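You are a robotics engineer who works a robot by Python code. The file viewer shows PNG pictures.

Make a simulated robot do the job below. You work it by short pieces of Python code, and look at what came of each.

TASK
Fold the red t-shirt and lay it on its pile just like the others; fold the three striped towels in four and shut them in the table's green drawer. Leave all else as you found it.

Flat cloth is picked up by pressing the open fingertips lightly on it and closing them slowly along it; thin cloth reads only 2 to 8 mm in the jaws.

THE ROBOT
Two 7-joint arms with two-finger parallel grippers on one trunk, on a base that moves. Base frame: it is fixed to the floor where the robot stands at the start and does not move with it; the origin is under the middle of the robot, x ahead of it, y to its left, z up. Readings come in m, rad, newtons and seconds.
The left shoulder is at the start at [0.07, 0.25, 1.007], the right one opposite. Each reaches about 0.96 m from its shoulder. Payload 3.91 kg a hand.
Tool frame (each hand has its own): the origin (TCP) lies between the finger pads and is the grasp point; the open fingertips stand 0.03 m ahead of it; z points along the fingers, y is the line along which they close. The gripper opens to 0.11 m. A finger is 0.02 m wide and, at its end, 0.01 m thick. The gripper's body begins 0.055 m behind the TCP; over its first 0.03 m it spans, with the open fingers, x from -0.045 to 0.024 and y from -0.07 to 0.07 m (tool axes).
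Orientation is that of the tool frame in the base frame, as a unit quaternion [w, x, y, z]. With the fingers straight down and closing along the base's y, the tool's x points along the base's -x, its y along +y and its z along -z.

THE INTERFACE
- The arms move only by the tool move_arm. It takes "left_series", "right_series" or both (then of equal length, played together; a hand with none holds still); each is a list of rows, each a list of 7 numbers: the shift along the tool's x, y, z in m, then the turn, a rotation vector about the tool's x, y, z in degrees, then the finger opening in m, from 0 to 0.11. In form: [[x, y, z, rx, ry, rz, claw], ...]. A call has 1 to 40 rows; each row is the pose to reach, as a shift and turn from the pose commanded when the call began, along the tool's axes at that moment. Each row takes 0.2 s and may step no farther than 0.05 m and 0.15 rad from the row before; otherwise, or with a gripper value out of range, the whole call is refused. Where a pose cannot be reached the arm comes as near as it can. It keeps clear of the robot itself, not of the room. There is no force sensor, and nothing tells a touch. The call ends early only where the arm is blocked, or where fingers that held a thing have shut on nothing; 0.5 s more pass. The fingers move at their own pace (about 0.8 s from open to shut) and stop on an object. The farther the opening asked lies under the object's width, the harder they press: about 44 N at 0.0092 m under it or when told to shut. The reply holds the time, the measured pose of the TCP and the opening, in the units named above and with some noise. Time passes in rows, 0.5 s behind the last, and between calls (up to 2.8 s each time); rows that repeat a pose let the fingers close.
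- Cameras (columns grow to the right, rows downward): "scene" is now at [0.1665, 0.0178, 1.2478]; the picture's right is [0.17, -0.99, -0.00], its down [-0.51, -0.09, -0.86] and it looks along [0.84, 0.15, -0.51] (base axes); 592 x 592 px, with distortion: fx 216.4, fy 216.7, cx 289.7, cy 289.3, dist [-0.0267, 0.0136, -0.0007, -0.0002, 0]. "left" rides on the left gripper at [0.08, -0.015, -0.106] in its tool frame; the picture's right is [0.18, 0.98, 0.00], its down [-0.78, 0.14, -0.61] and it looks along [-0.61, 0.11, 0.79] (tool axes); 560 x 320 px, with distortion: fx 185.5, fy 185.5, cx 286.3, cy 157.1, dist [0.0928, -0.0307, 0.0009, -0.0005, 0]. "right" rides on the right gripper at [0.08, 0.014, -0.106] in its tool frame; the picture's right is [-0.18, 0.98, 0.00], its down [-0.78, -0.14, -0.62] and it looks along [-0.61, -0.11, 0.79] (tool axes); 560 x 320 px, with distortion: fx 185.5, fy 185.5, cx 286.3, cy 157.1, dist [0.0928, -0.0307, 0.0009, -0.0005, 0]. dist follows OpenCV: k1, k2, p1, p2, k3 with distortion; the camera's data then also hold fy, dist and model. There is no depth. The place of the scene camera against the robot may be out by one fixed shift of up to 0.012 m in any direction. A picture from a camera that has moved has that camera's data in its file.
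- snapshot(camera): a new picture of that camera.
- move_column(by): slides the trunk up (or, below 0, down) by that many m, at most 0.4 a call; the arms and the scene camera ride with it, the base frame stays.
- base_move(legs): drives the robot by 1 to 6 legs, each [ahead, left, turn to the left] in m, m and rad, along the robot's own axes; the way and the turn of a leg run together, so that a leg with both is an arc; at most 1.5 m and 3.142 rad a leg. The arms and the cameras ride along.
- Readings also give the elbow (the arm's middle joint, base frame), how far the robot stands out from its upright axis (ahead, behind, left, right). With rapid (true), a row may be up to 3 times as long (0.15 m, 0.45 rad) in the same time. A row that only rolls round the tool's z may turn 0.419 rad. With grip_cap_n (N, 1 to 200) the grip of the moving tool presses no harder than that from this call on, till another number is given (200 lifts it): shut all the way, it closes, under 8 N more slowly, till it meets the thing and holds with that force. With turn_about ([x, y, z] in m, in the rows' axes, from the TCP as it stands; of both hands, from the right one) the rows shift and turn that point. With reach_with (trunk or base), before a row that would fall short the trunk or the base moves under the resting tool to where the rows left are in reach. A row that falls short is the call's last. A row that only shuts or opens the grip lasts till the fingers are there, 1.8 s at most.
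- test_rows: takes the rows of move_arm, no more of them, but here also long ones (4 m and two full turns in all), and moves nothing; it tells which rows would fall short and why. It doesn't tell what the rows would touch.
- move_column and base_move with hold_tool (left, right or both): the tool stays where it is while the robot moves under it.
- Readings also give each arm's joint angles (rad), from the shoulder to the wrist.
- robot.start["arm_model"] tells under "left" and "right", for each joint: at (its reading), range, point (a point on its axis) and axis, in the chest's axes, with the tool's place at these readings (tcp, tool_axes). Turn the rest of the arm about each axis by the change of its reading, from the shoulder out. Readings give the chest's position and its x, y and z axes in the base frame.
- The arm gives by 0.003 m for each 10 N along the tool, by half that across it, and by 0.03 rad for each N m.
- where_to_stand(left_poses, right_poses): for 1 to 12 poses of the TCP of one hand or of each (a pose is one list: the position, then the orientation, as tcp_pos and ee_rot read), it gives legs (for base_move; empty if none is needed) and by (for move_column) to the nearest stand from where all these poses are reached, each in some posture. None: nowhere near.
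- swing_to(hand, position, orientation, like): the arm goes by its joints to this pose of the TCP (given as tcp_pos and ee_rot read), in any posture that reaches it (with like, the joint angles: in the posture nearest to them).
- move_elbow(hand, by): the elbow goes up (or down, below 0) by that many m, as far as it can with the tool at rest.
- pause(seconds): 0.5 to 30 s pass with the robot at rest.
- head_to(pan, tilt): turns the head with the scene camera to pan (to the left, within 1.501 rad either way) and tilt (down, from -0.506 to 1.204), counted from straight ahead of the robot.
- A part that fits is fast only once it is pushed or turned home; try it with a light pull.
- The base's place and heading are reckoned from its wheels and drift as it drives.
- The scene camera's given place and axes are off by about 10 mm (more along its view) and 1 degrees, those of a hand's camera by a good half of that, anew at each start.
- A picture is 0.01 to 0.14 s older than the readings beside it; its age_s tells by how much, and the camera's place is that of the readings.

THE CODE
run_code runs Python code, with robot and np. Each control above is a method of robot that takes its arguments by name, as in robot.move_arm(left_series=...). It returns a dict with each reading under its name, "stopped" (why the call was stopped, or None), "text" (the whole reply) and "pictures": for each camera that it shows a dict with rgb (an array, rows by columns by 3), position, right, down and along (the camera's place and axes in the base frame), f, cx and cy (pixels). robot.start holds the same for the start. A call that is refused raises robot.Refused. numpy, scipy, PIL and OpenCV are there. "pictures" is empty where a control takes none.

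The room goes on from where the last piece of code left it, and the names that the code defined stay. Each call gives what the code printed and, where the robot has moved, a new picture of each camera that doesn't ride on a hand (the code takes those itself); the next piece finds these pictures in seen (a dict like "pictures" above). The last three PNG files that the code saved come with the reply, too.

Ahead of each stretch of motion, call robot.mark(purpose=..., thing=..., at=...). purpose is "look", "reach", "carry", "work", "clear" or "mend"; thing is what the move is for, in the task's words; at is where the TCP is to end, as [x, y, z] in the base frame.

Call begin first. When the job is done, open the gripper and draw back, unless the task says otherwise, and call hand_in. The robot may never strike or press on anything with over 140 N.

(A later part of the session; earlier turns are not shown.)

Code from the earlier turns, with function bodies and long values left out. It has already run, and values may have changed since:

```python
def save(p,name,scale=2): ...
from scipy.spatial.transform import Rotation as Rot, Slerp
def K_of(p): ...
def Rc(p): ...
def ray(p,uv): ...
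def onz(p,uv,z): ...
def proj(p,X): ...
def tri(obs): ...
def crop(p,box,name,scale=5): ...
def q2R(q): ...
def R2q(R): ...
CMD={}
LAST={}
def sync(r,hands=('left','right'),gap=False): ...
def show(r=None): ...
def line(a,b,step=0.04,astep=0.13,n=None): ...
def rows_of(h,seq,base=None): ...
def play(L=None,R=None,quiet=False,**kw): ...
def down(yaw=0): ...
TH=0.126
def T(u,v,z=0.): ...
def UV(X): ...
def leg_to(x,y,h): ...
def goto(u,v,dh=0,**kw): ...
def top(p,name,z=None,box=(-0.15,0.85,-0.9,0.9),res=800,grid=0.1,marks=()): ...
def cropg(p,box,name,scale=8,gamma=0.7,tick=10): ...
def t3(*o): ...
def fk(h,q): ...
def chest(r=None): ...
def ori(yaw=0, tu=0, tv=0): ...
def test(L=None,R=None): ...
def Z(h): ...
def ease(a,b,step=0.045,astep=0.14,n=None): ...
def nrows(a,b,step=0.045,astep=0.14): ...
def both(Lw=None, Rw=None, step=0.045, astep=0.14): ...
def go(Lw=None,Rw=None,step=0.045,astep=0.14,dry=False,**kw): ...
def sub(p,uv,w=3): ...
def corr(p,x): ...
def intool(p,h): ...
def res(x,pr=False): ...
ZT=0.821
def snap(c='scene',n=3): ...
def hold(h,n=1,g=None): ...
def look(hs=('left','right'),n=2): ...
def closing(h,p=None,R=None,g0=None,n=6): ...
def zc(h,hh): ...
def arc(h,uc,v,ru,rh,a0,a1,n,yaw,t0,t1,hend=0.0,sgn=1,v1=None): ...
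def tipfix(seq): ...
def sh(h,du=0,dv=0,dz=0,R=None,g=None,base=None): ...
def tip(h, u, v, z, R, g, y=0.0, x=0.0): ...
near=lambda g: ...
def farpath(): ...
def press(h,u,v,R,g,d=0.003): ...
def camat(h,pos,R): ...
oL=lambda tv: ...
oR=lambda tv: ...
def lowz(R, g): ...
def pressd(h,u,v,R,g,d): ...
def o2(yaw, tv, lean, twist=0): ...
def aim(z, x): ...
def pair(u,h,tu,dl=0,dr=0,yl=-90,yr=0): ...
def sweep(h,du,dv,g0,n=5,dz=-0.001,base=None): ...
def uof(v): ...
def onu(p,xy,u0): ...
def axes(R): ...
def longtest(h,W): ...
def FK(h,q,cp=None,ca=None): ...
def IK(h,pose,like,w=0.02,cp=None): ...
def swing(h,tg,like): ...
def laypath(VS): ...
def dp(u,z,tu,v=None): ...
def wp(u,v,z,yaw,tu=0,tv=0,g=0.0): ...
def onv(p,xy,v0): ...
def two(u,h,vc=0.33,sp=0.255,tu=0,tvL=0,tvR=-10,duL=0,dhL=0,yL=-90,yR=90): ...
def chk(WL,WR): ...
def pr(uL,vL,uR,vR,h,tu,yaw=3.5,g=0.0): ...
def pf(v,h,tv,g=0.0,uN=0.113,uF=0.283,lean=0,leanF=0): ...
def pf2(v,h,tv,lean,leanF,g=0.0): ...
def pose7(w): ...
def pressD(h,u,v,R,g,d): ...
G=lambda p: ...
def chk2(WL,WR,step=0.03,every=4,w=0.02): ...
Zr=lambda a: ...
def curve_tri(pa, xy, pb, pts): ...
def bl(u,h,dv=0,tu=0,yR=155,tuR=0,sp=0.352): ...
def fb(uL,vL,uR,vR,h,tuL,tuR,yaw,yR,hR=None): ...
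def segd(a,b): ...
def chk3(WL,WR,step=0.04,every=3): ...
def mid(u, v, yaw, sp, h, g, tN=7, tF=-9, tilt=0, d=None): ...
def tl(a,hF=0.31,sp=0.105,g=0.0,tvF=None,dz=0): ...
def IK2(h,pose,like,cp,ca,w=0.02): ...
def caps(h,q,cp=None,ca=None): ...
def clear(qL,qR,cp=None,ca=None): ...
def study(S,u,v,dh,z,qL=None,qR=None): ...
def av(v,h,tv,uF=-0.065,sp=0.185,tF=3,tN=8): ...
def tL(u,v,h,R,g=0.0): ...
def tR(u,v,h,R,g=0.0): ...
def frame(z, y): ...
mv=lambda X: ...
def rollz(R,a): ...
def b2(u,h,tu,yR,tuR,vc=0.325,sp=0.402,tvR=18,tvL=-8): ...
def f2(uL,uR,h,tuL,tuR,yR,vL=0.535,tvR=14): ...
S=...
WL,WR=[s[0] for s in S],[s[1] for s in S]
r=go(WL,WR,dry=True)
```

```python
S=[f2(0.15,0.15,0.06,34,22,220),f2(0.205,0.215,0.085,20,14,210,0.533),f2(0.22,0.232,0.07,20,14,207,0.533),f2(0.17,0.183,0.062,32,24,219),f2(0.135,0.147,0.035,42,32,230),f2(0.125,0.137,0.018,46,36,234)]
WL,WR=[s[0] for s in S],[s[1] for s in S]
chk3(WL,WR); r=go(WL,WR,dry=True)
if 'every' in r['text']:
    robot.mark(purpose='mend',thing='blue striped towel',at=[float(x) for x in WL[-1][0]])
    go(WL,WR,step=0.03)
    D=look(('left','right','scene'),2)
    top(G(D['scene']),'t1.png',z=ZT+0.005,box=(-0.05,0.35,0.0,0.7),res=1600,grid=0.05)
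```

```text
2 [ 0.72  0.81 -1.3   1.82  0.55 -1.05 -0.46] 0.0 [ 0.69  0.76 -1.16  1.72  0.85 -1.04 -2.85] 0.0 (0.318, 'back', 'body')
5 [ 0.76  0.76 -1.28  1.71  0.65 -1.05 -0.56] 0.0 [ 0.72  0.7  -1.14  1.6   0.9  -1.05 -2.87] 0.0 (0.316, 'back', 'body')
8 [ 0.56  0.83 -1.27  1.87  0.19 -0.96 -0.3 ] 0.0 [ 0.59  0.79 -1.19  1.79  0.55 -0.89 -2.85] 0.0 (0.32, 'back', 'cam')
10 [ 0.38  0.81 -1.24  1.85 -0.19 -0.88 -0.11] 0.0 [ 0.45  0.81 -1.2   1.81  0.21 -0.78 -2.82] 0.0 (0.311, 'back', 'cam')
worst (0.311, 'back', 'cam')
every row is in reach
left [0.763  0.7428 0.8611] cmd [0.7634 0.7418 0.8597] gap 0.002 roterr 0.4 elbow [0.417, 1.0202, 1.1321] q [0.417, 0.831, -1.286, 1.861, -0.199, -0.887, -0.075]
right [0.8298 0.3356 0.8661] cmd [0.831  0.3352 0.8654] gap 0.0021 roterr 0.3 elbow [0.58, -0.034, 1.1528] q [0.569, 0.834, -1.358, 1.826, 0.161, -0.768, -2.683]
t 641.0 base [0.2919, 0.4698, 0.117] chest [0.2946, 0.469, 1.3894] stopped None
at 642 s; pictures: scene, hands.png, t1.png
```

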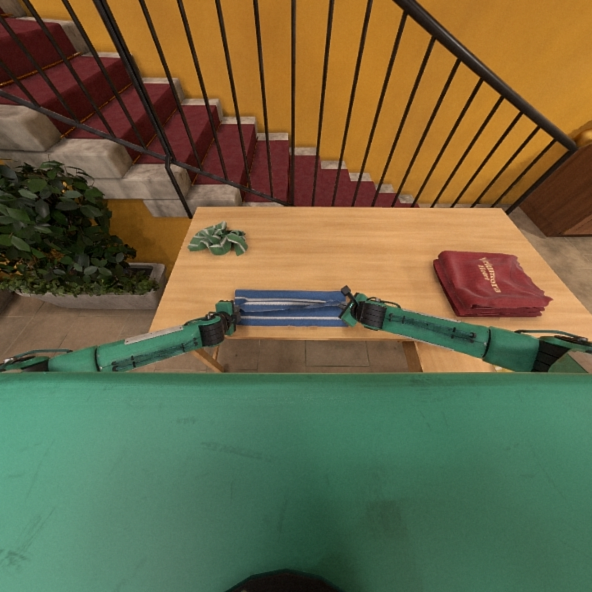

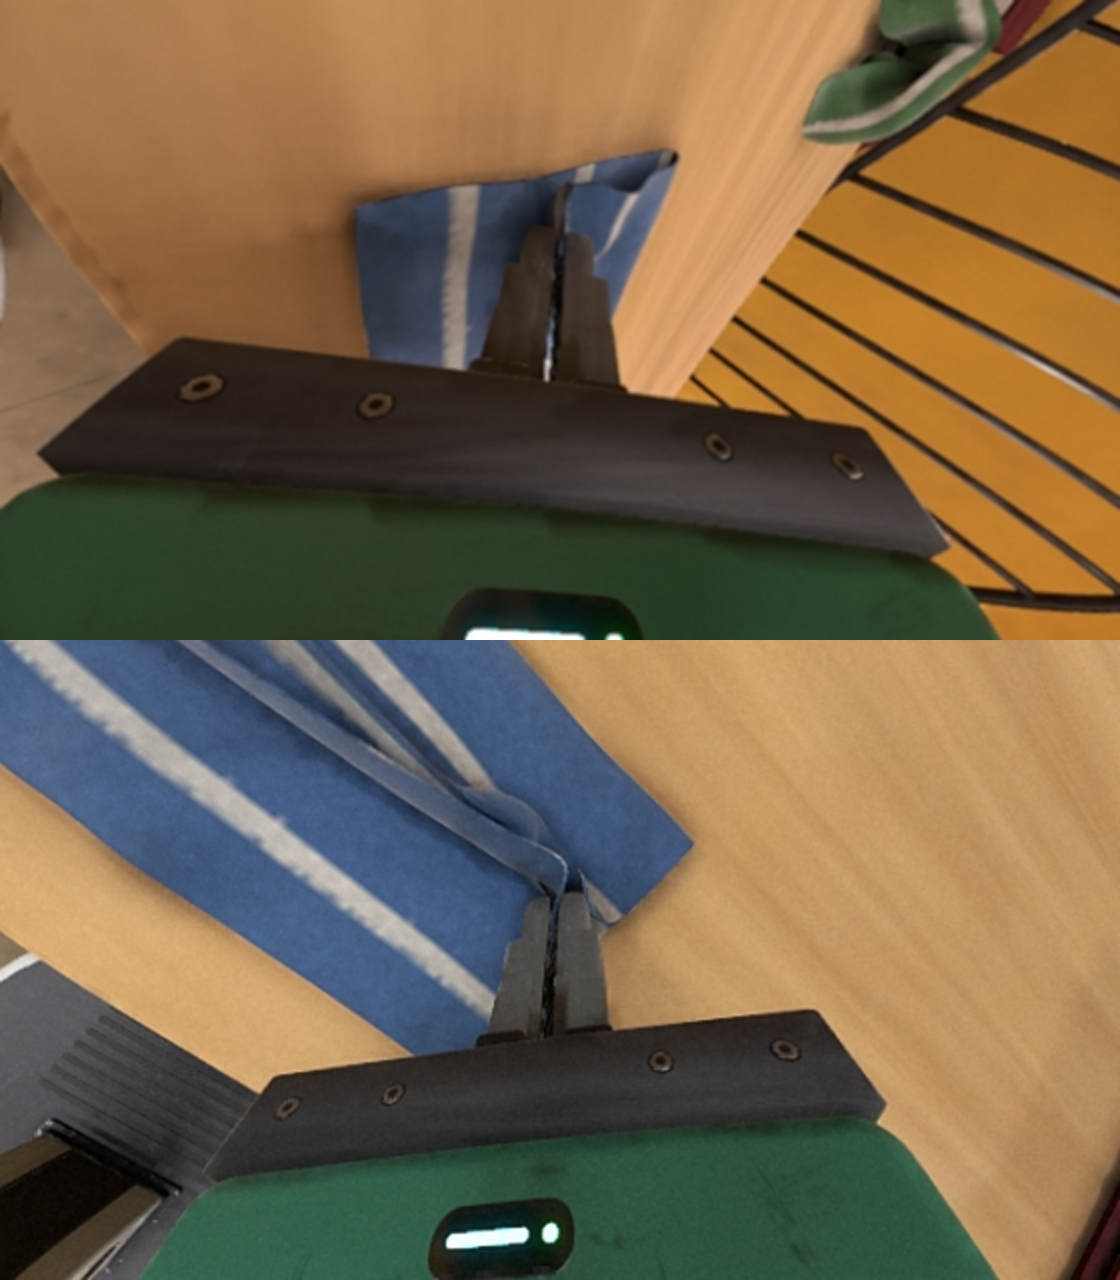

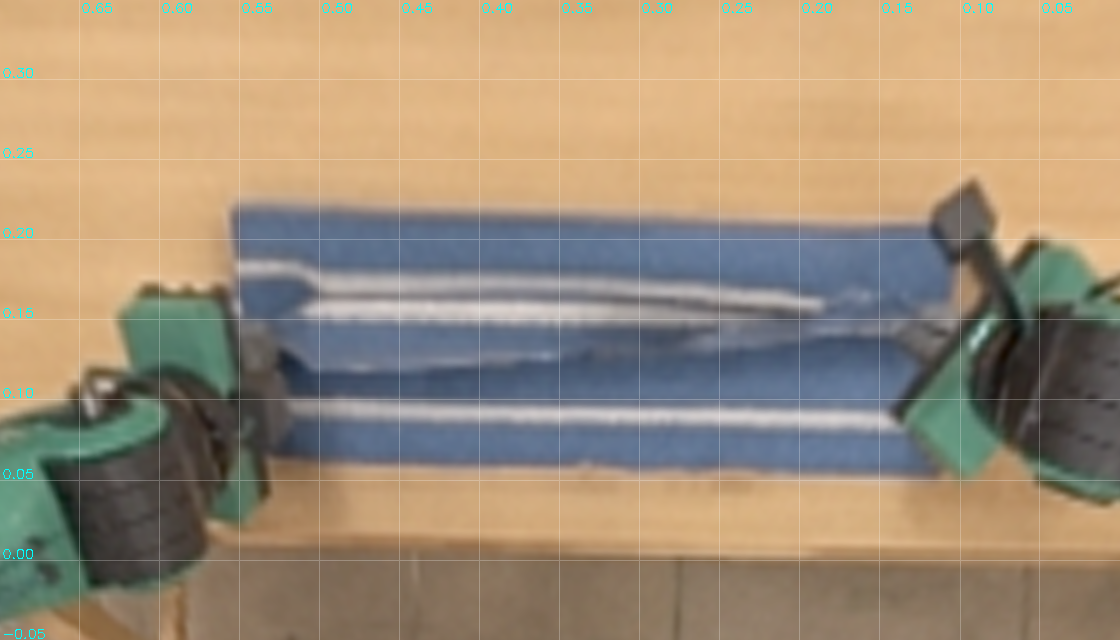

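```python
S=[f2(0.16,0.165,0.09,30,22,220),f2(0.22,0.22,0.135,8,4,204,0.531),f2(0.28,0.275,0.115,-10,-10,193,0.528,18),f2(0.315,0.31,0.078,-12,-10,189,0.528,18)]
S2=[f2(0.265,0.258,0.078,5,2,198,0.53),f2(0.20,0.187,0.072,22,14,210,0.533),f2(0.15,0.133,0.05,36,26,224),f2(0.126,0.107,0.026,44,34,232)]
WL,WR=[s[0] for s in S+S2],[s[1] for s in S+S2]
chk3(WL,WR,every=4); r=go(WL,WR,dry=True)
if 'every' in r['text']:
    robot.mark(purpose='mend',thing='blue striped towel',at=[float(x) for x in WL[-1][0]])
    go(WL,WR,step=[0.035,0.035,0.03,0.025,0.025,0.025,0.022,0.015])
    D=look(('left','right','scene'),2)
    top(G(D['scene']),'t1.png',z=ZT+0.005,box=(-0.05,0.35,0.0,0.7),res=1600,grid=0.05)
```

```text
3 [ 0.77  0.82 -1.28  1.86  0.64 -1.12 -0.49] 0.0 [ 0.83  0.81 -1.29  1.78  0.91 -1.04 -2.79] 0.0 (0.318, 'back', 'body')
7 [ 0.98  0.62 -1.23  1.45  1.15 -1.4  -0.84] 0.0 [ 0.97  0.64 -1.21  1.4   1.33 -1.32 -2.85] 0.0 (0.316, 'back', 'body')
11 [ 1.09  0.26 -1.24  0.64  1.28 -1.49 -1.26] 0.0 [ 1.09  0.37 -1.33  0.77  1.57 -1.34 -2.98] 0.07 (0.311, 'wrist', 'body')
15 [ 0.88  0.63 -1.24  1.46  0.97 -1.21 -0.8 ] 0.0 [ 0.99  0.67 -1.4   1.42  1.26 -1.07 -2.8 ] 0.0 (0.314, 'back', 'body')
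19 [ 0.62  0.81 -1.24  1.83  0.39 -1.01 -0.42] 0.0 [ 0.83  0.84 -1.47  1.81  0.71 -0.87 -2.66] 0.0 (0.321, 'back', 'body')
22 [ 0.39  0.82 -1.21  1.87 -0.11 -0.9  -0.17] 0.0 [ 0.64  0.88 -1.47  1.9   0.17 -0.79 -2.57] 0.0 (0.311, 'back', 'cam')
worst (0.311, 'back', 'cam')
every row is in reach
left [0.7648 0.7427 0.8691] cmd [0.7651 0.7421 0.8685] gap 0.002 roterr 0.4 elbow [0.4249, 1.0249, 1.1401] q [0.459, 0.845, -1.306, 1.887, -0.112, -0.908, -0.108]
right [0.8016 0.3309 0.8734] cmd [0.8021 0.3315 0.874 ] gap 0.0021 roterr 0.2 elbow [0.5901, -0.0461, 1.1761] q [0.654, 0.885, -1.499, 1.911, 0.155, -0.803, -2.543]
t 648.0 base [0.2919, 0.4698, 0.117] chest [0.2953, 0.4691, 1.3885] stopped None
at 648 s; pictures: scene, hands.png, t1.png
```

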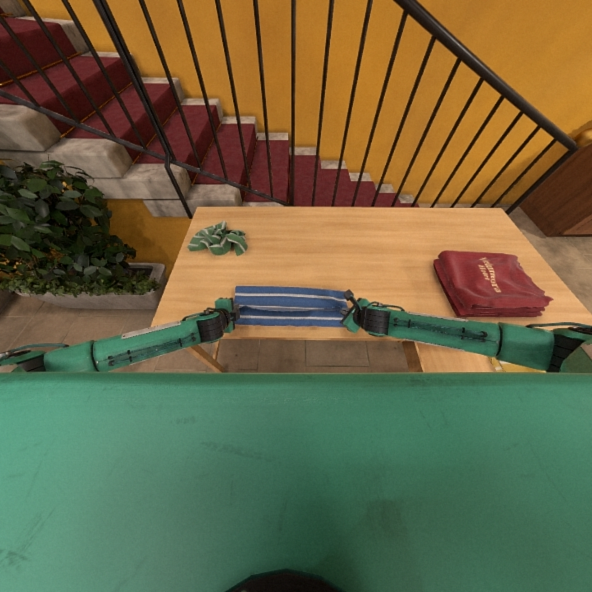

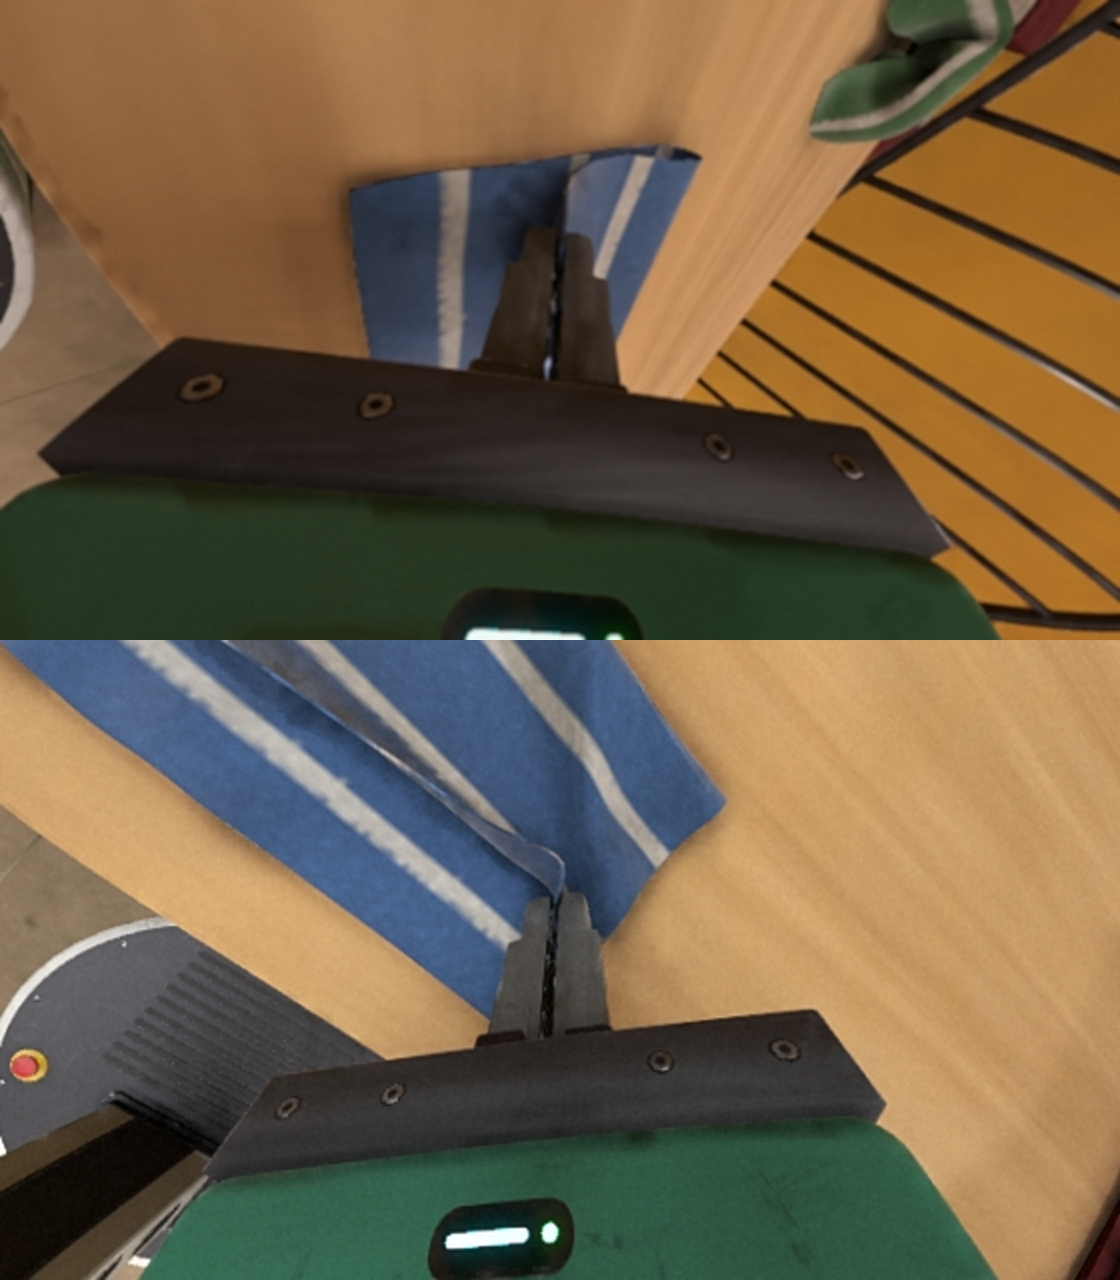

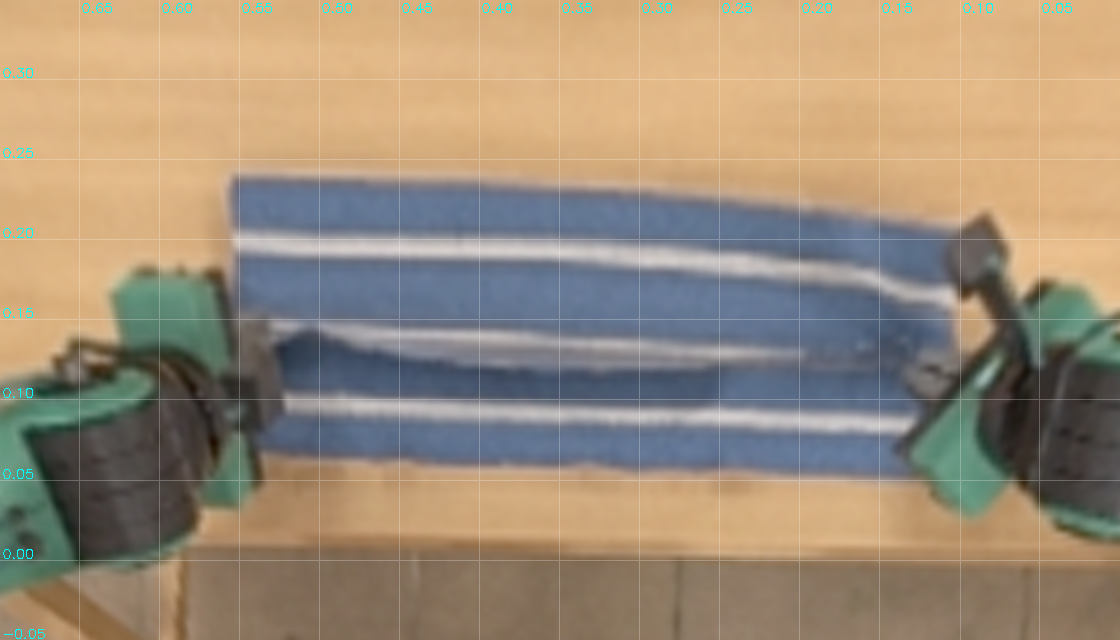

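```python
RL=Zr(-2)*ori(-90,46,-5); RR=ori(240,38,14)
l0=tL(0.121,0.535,0.016,RL); r0=tR(0.106,0.135,0.019,RR)
l1=tip('left',0.121,0.535,ZT+0.016,RL,0.026,y=-0.013); r1=tip('right',0.104,0.135,ZT+0.019,RR,0.026,y=-0.011)
l2=(l1[0]-RL.apply([0,0,0.05]),RL,0.03); r2=(r1[0]-RR.apply([0,0,0.05])+T(-0.012,0,0)-T(0,0,0),RR,0.03)
l3=tL(0.07,0.46,0.11,Zr(-2)*ori(-45,26,0),0.045); r3=tR(0.16,0.21,0.115,ori(200,8,4),0.045)
print((Rot.from_euler('z',-TH)*RR).as_matrix().round(2))
chk3([l0,l1,l2,l3],[r0,r1,r2,r3]); r=go([l0,l1,l2,l3],[r0,r1,r2,r3],dry=True)
if 'every' in r['text']:
    robot.mark(purpose='clear',thing='blue striped towel',at=[float(x) for x in l3[0]])
    L=line(CMD['left'],l0,n=2)+[(l0[0]+(l1[0]-l0[0])*k,RL,0.026*k) for k in (0.5,1,1)]
    R=line(CMD['right'],r0,n=2)+[(r0[0]+(r1[0]-r0[0])*k,RR,0.026*k) for k in (0.5,1,1)]
    L+=line(l1,l2,n=3)+line(l2,l3,n=7); R+=line(r1,r2,n=3)+line(r2,r3,n=7)
    play(L,R)
    D=look(('left','right','scene'),2)
    top(G(D['scene']),'t1.png',z=ZT+0.005,box=(0.0,0.35,0.0,0.6),res=1800,grid=0.05)
    top(G(D['right']),'t2.png',z=ZT+0.005,box=(0.0,0.35,0.0,0.6),res=1800,grid=0.05);
```

```text
[[ 0.33  0.72  0.61]
 [ 0.8  -0.55  0.22]
 [ 0.5   0.42 -0.76]]
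2 [ 0.44  0.83 -1.3   1.86 -0.17 -0.9  -0.08] 0.0 [ 0.65  0.88 -1.52  1.89  0.03 -0.77 -2.59] 0.0 (0.308, 'back', 'cam')
5 [ 0.42  0.87 -1.27  2.05 -0.1  -1.06 -0.03] 0.0 [ 0.68  0.93 -1.5   2.06  0.17 -0.95 -2.58] 0.0 (0.295, 'back', 'cam')
8 [ 0.42  0.76 -1.17  2.1   0.1  -1.31  0.12] 0.0 [ 0.81  0.75 -1.41  1.95  0.59 -1.21 -2.51] 0.0 (0.221, 'back', 'body')
11 [ 0.41  0.63 -1.05  2.12  0.26 -1.53  0.32] 0.0 [ 0.89  0.57 -1.29  1.74  0.91 -1.42 -2.4 ] 0.0 (0.158, 'back', 'body')
worst (0.158, 'back', 'body')
every row is in reach
left [0.7269 0.6591 0.9578] cmd [0.7268 0.659  0.958 ] gap 0.0458 roterr 0.2 elbow [0.447, 0.9649, 1.091] q [0.419, 0.639, -1.066, 2.126, 0.264, -1.522, 0.335]
right [0.8559 0.4206 0.9675] cmd [0.8568 0.4208 0.9686] gap 0.0454 roterr 0.2 elbow [0.687, 0.0617, 1.1778] q [0.897, 0.574, -1.307, 1.752, 0.902, -1.417, -2.377]
t 653.0 base [0.2919, 0.4698, 0.117] chest [0.2961, 0.4693, 1.3894] stopped None
at 653 s; pictures: scene, hands.png, t1.png, t2.png
```

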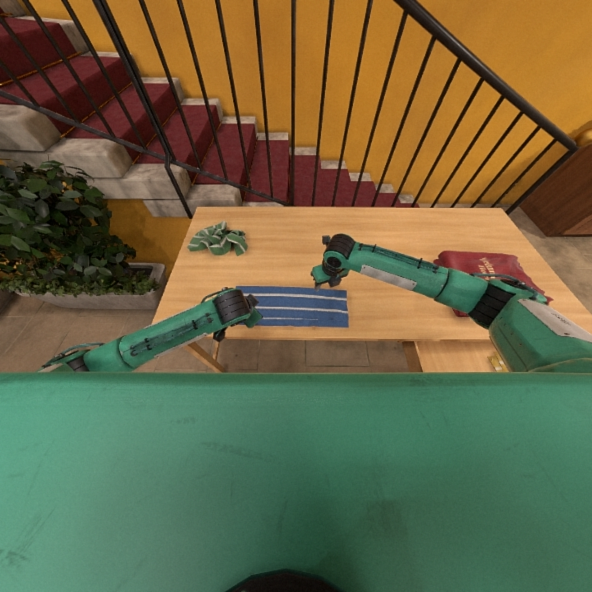

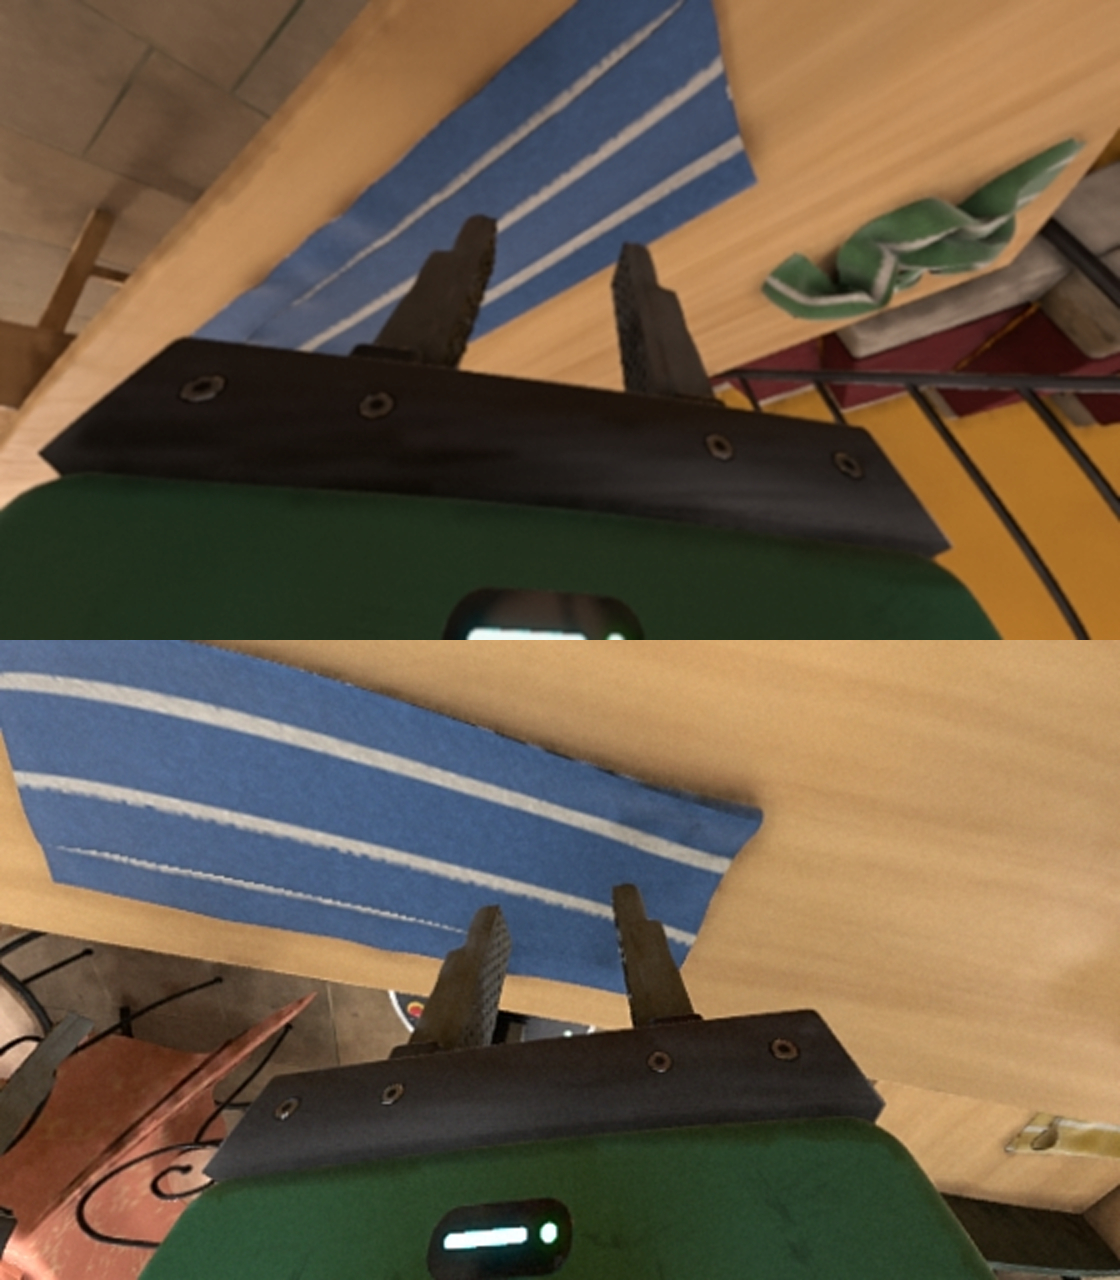

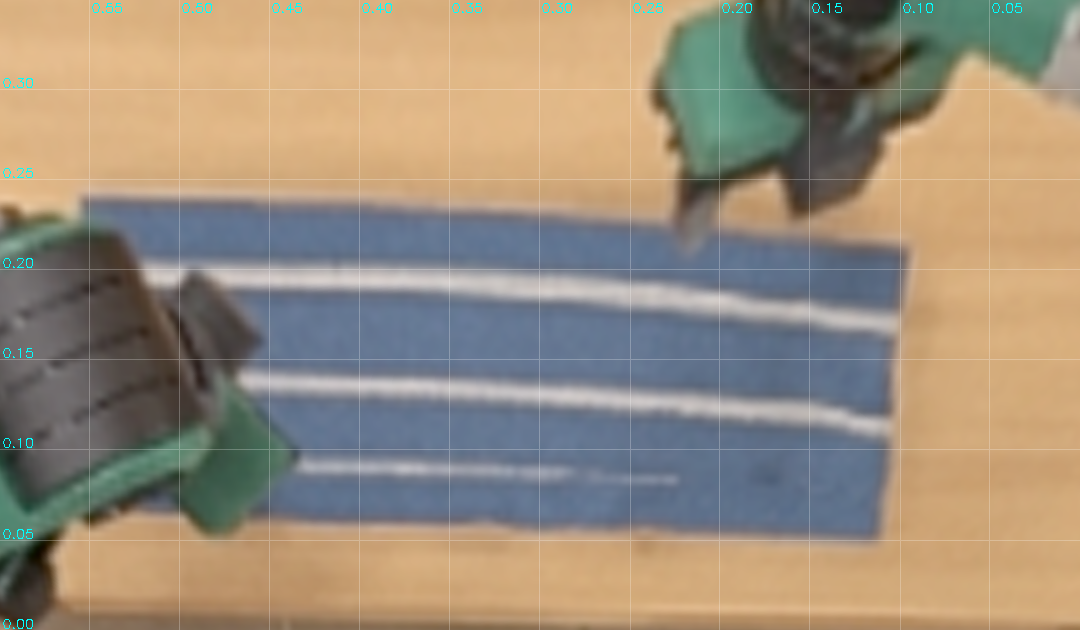

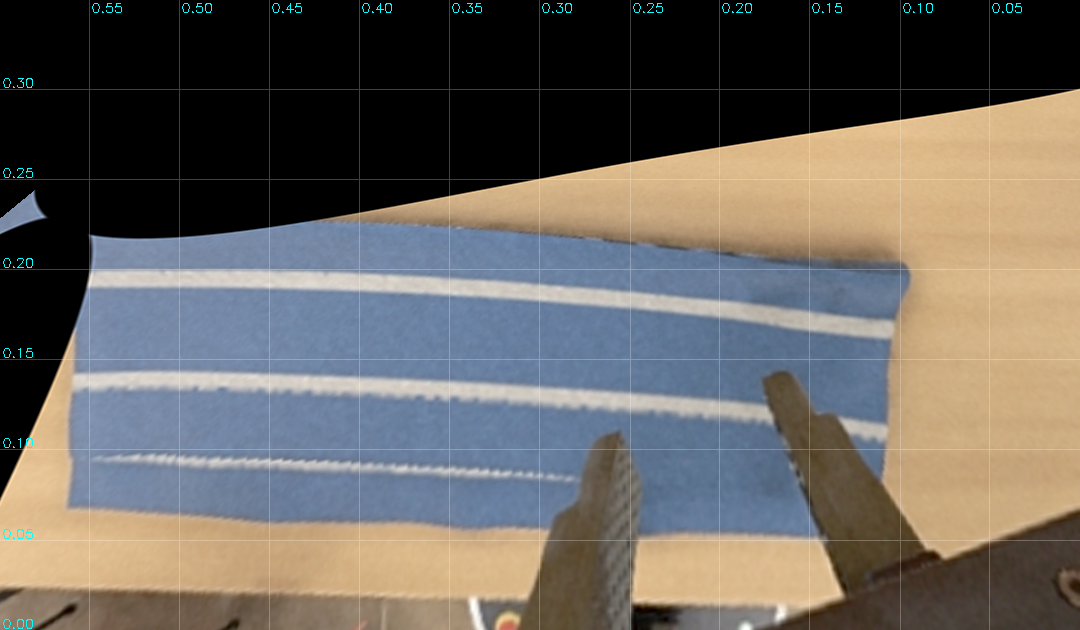

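```python
RN=Zr(-2)*ori(0,6,0); g=0.10
P=pressd('left',0.121,0.42,RN,g,0.0)
Ph=sh('left',0,0,0.02,base=P); P2=sh('left',-0.0155,0,0,base=P); P3=sh('left',-0.0155,0,0.025,base=P)
RF=ori(177,-9,0)
WL=[tL(0.105,0.43,0.07,Zr(-2)*ori(-12,12,0),0.085),Ph,P,P2,P3]
WR=[tR(0.20,0.22,0.11,ori(185,-3,0),0.055),tR(0.215,0.225,0.10,RF,0.06)]
chk3(WL,WR); r=go(WL,WR,dry=True)
if 'every' in r['text']:
    robot.mark(purpose='work',thing='blue striped towel',at=[float(x) for x in P2[0]])
    L,R=both(WL,WR,[0.04,0.025,0.008,0.004,0.013])
    play(L,R)
    D=look(('left','right','scene'),2)
    top(G(D['left']),'t1.png',z=ZT+0.004,box=(0.0,0.3,0.05,0.6),res=2000,grid=0.05)
```

```text
2 [ 0.41  0.49 -0.95  1.95  0.36 -1.6   0.53] 0.0 [ 0.93  0.48 -1.28  1.56  1.   -1.51 -2.33] 0.0 (0.131, 'body', 'body')
5 [ 0.4   0.35 -0.85  1.73  0.41 -1.62  0.72] 0.0 [ 0.96  0.37 -1.24  1.34  1.09 -1.58 -2.27] 0.0 (0.113, 'body', 'body')
8 [ 0.36  0.31 -0.84  1.62  0.4  -1.56  0.78] 0.0 [ 0.97  0.33 -1.23  1.25  1.12 -1.61 -2.25] 0.0 (0.127, 'wrist', 'body')
9 [ 0.37  0.32 -0.83  1.68  0.41 -1.62  0.79] 0.0 [ 0.97  0.33 -1.23  1.25  1.12 -1.61 -2.25] 0.0 (0.122, 'body', 'body')
worst (0.113, 'body', 'body')
every row is in reach
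left [0.7758 0.6246 0.8758] cmd [0.7771 0.6246 0.8759] gap 0.0997 roterr 0.2 elbow [0.4659, 0.8571, 1.0361] q [0.365, 0.328, -0.827, 1.698, 0.412, -1.625, 0.794]
right [0.9169 0.445  0.9535] cmd [0.918  0.4458 0.9536] gap 0.0605 roterr 0.2 elbow [0.7221, 0.1519, 1.177] q [0.969, 0.339, -1.229, 1.276, 1.115, -1.613, -2.243]
t 656.9 base [0.2919, 0.4698, 0.117] chest [0.2967, 0.4692, 1.3889] stopped None
at 657 s; pictures: scene, hands.png, t1.png
```

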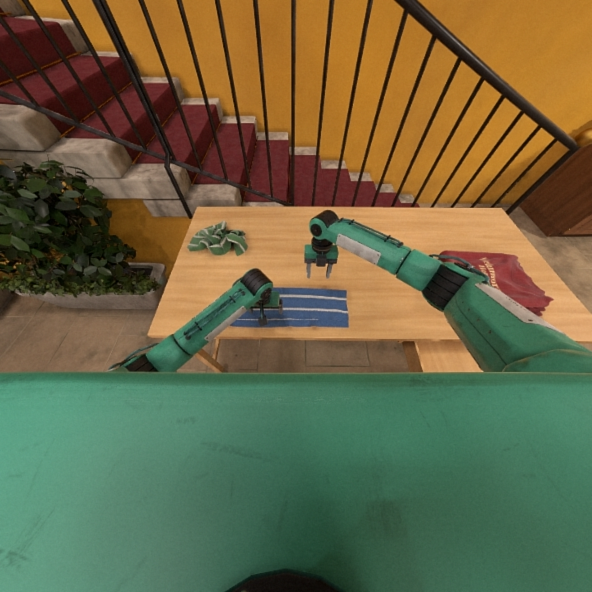

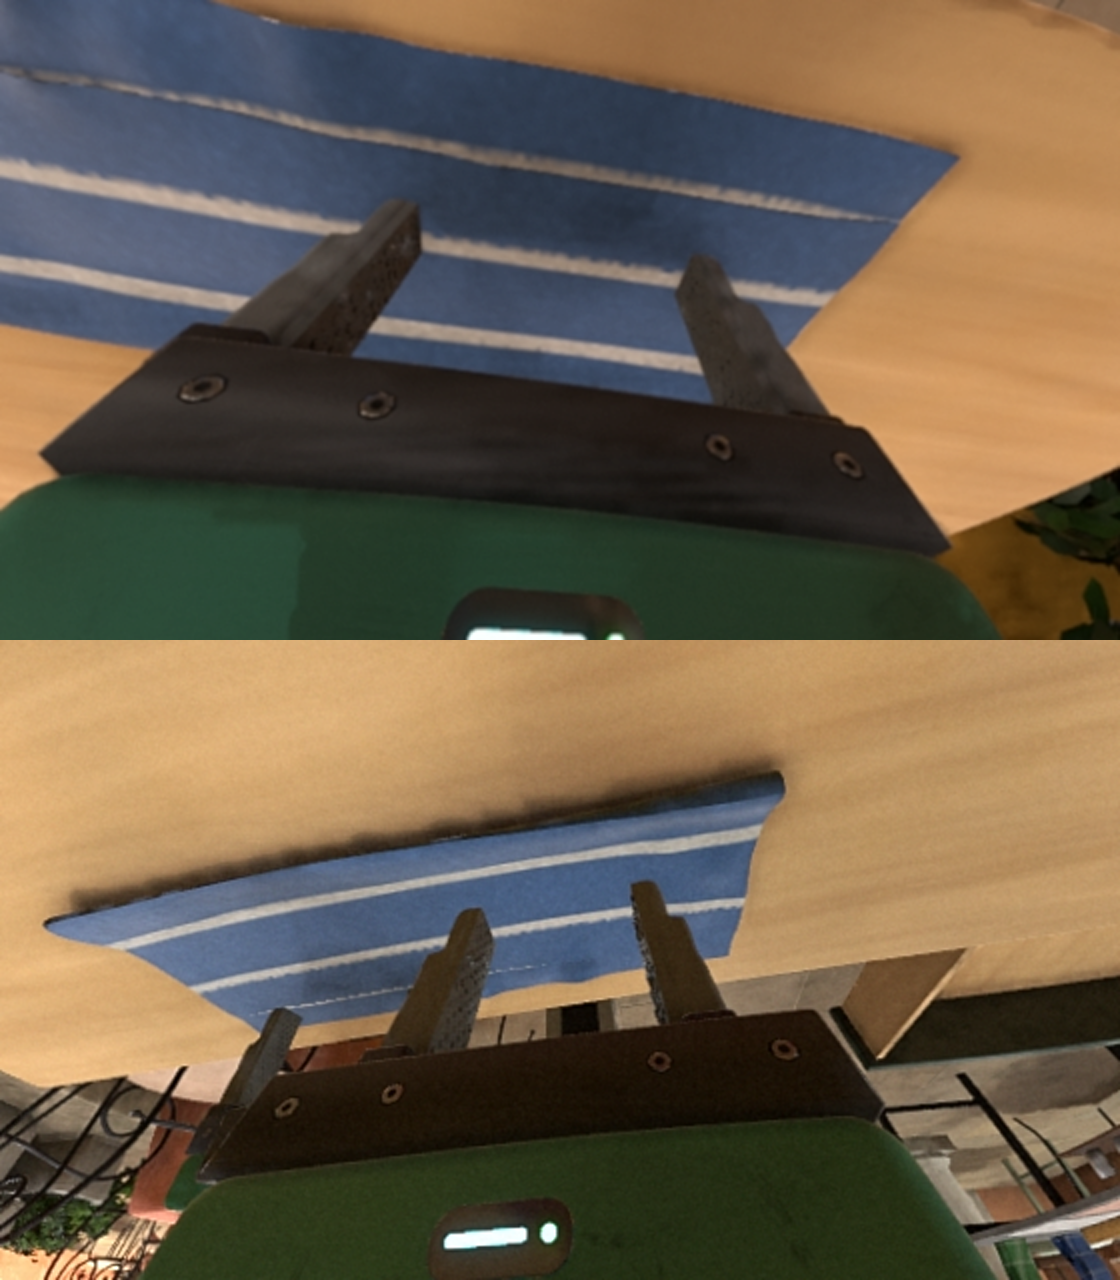

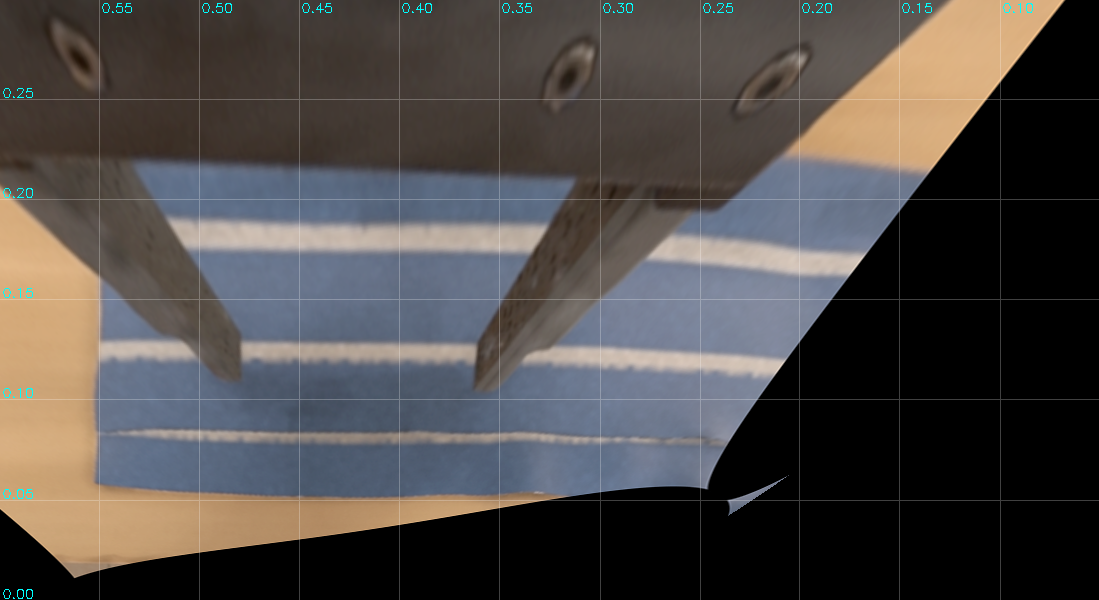

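```python
S=[mid(0.1425,0.331,-2.5,0.118,ZT+0.05,0.06,12,-7)]
WL=[S[0][0]]; WR=[S[0][1]]
chk3(WL,WR); r=go(WL,WR,dry=True)
robot.mark(purpose='reach',thing='blue striped towel',at=[float(x) for x in WL[-1][0]])
go(WL,WR,step=0.03); print(clear(np.array(LAST['left_joint angles']),np.array(LAST['right_joint angles'])))
D=look(('left','right','scene'),3)
top(G(D['left']),'t1.png',z=ZT+0.003,box=(0.0,0.28,0.05,0.6),res=2000,grid=0.02)
top(G(D['right']),'t2.png',z=ZT+0.005,box=(0.0,0.28,0.05,0.6),res=2000,grid=0.02);
```

```text
2 [ 0.37  0.19 -0.94  1.73  0.25 -1.66  0.91] 0.0 [ 0.93  0.12 -1.29  1.09  1.02 -1.5  -2.19] 0.0 (0.047, 'wrist', 'wrist')
worst (0.047, 'wrist', 'wrist')
every row is in reach
left [0.7621 0.5367 0.9004] cmd [0.7631 0.5359 0.9003] gap 0.0597 roterr 0.2 elbow [0.475, 0.8029, 1.023] q [0.363, 0.192, -0.934, 1.742, 0.237, -1.67, 0.913]
right [0.8893 0.5459 0.9031] cmd [0.8905 0.5464 0.9038] gap 0.0605 roterr 0.5 elbow [0.7151, 0.2382, 1.154] q [0.927, 0.12, -1.288, 1.107, 1.014, -1.515, -2.182]
t 658.1 base [0.2919, 0.4698, 0.117] chest [0.2964, 0.4694, 1.3889] stopped None
(0.047, 'wrist', 'wrist')
at 658 s; pictures: scene, hands.png, t1.png, t2.png
```

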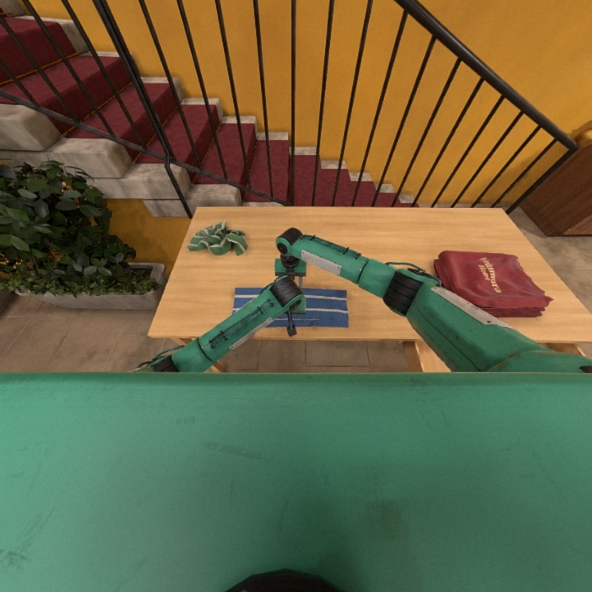

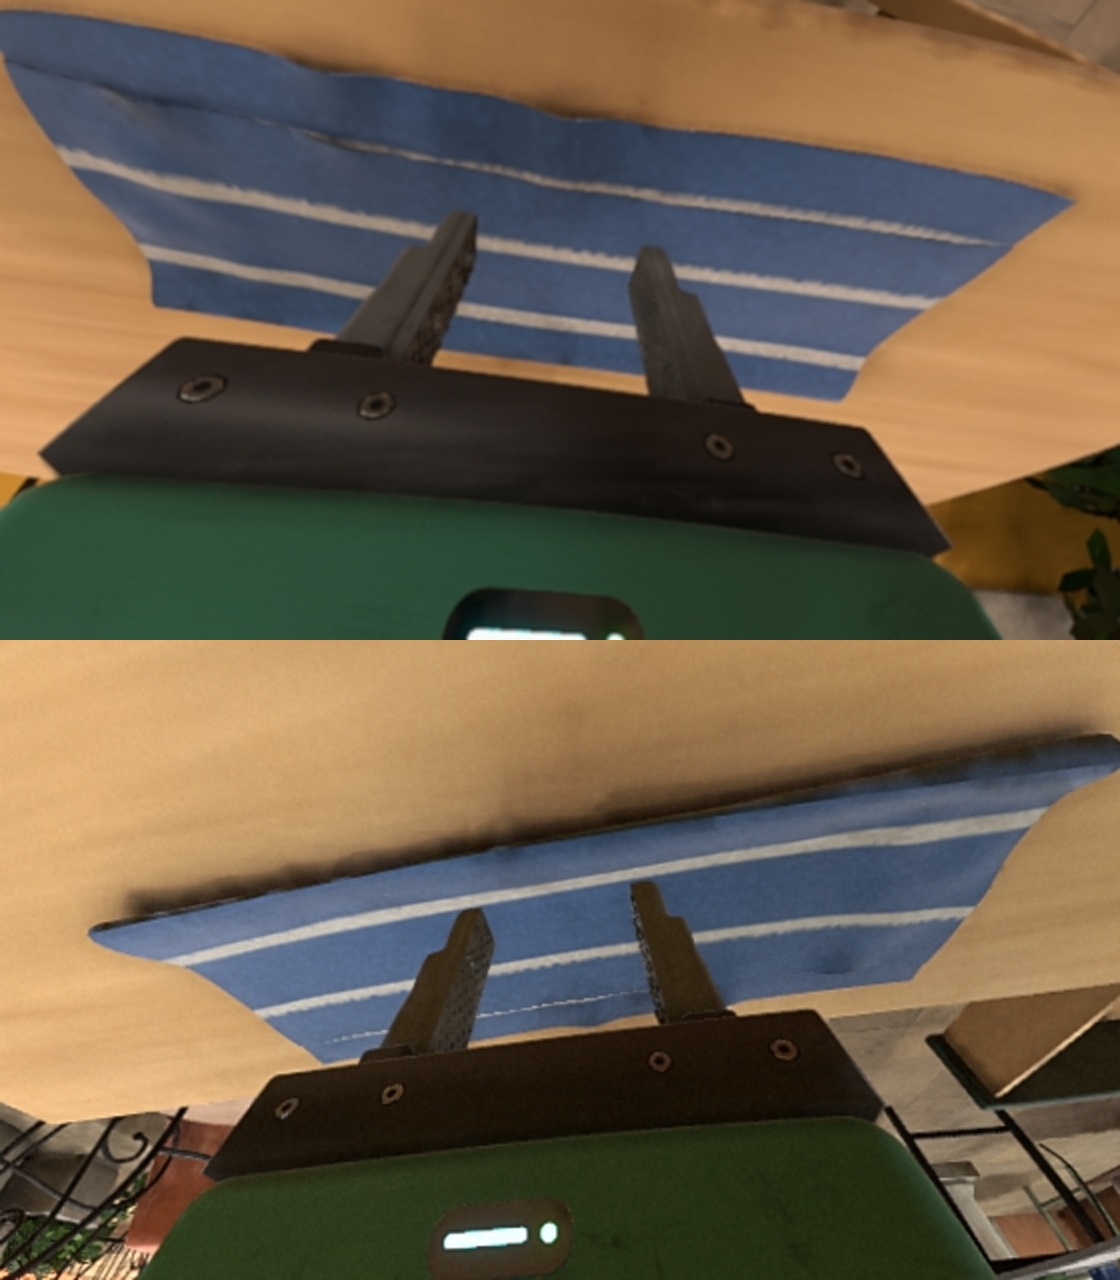

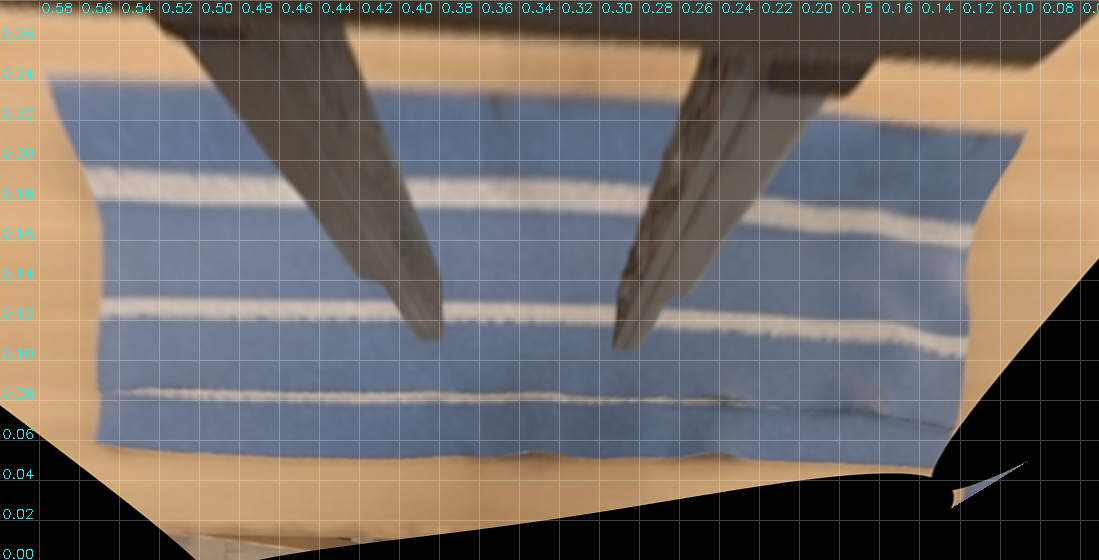

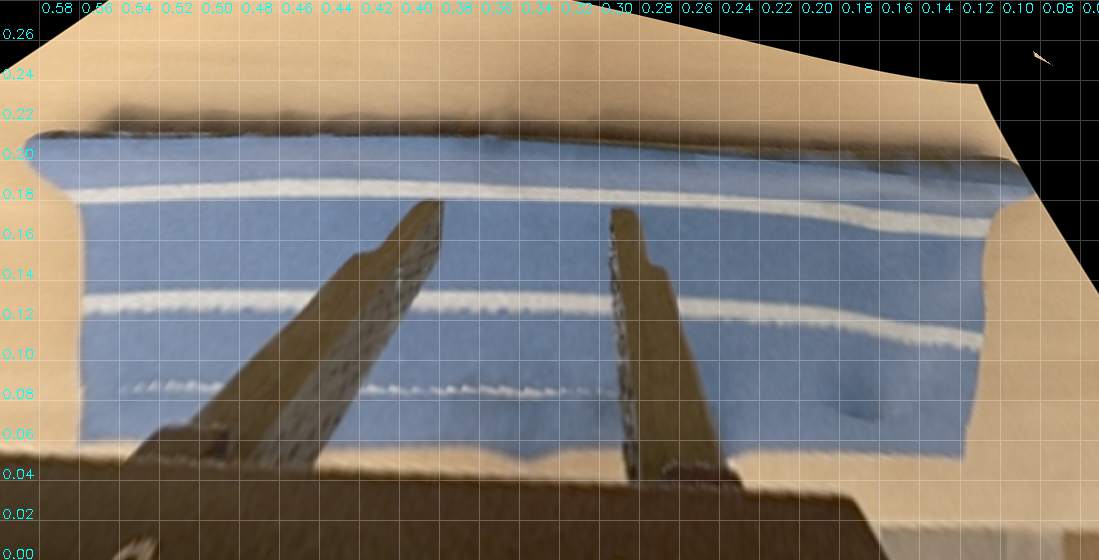

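```python
show()
```

```text
left [0.7621 0.5367 0.9004] cmd [0.7631 0.5359 0.9003] gap 0.0597 roterr 0.2 elbow [0.475, 0.8029, 1.023] q [0.363, 0.192, -0.934, 1.742, 0.237, -1.67, 0.913]
right [0.8893 0.5459 0.9031] cmd [0.8905 0.5464 0.9038] gap 0.0605 roterr 0.5 elbow [0.7151, 0.2382, 1.154] q [0.927, 0.12, -1.288, 1.107, 1.014, -1.515, -2.182]
t 658.1 base [0.2919, 0.4698, 0.117] chest [0.2964, 0.4694, 1.3889] stopped None
at 658 s; pictures: none, as the robot has not moved
```

```python
D=look(('left','right','scene'),3)
top(D['left'],'a.png',box=(0.0,0.32,0.15,0.55),res=2500,grid=0.02)
top(D['scene'],'b.png',box=(-0.05,0.85,-0.1,0.9),res=1000)
```

```text
at 658 s; pictures: hands.png, a.png, b.png
```

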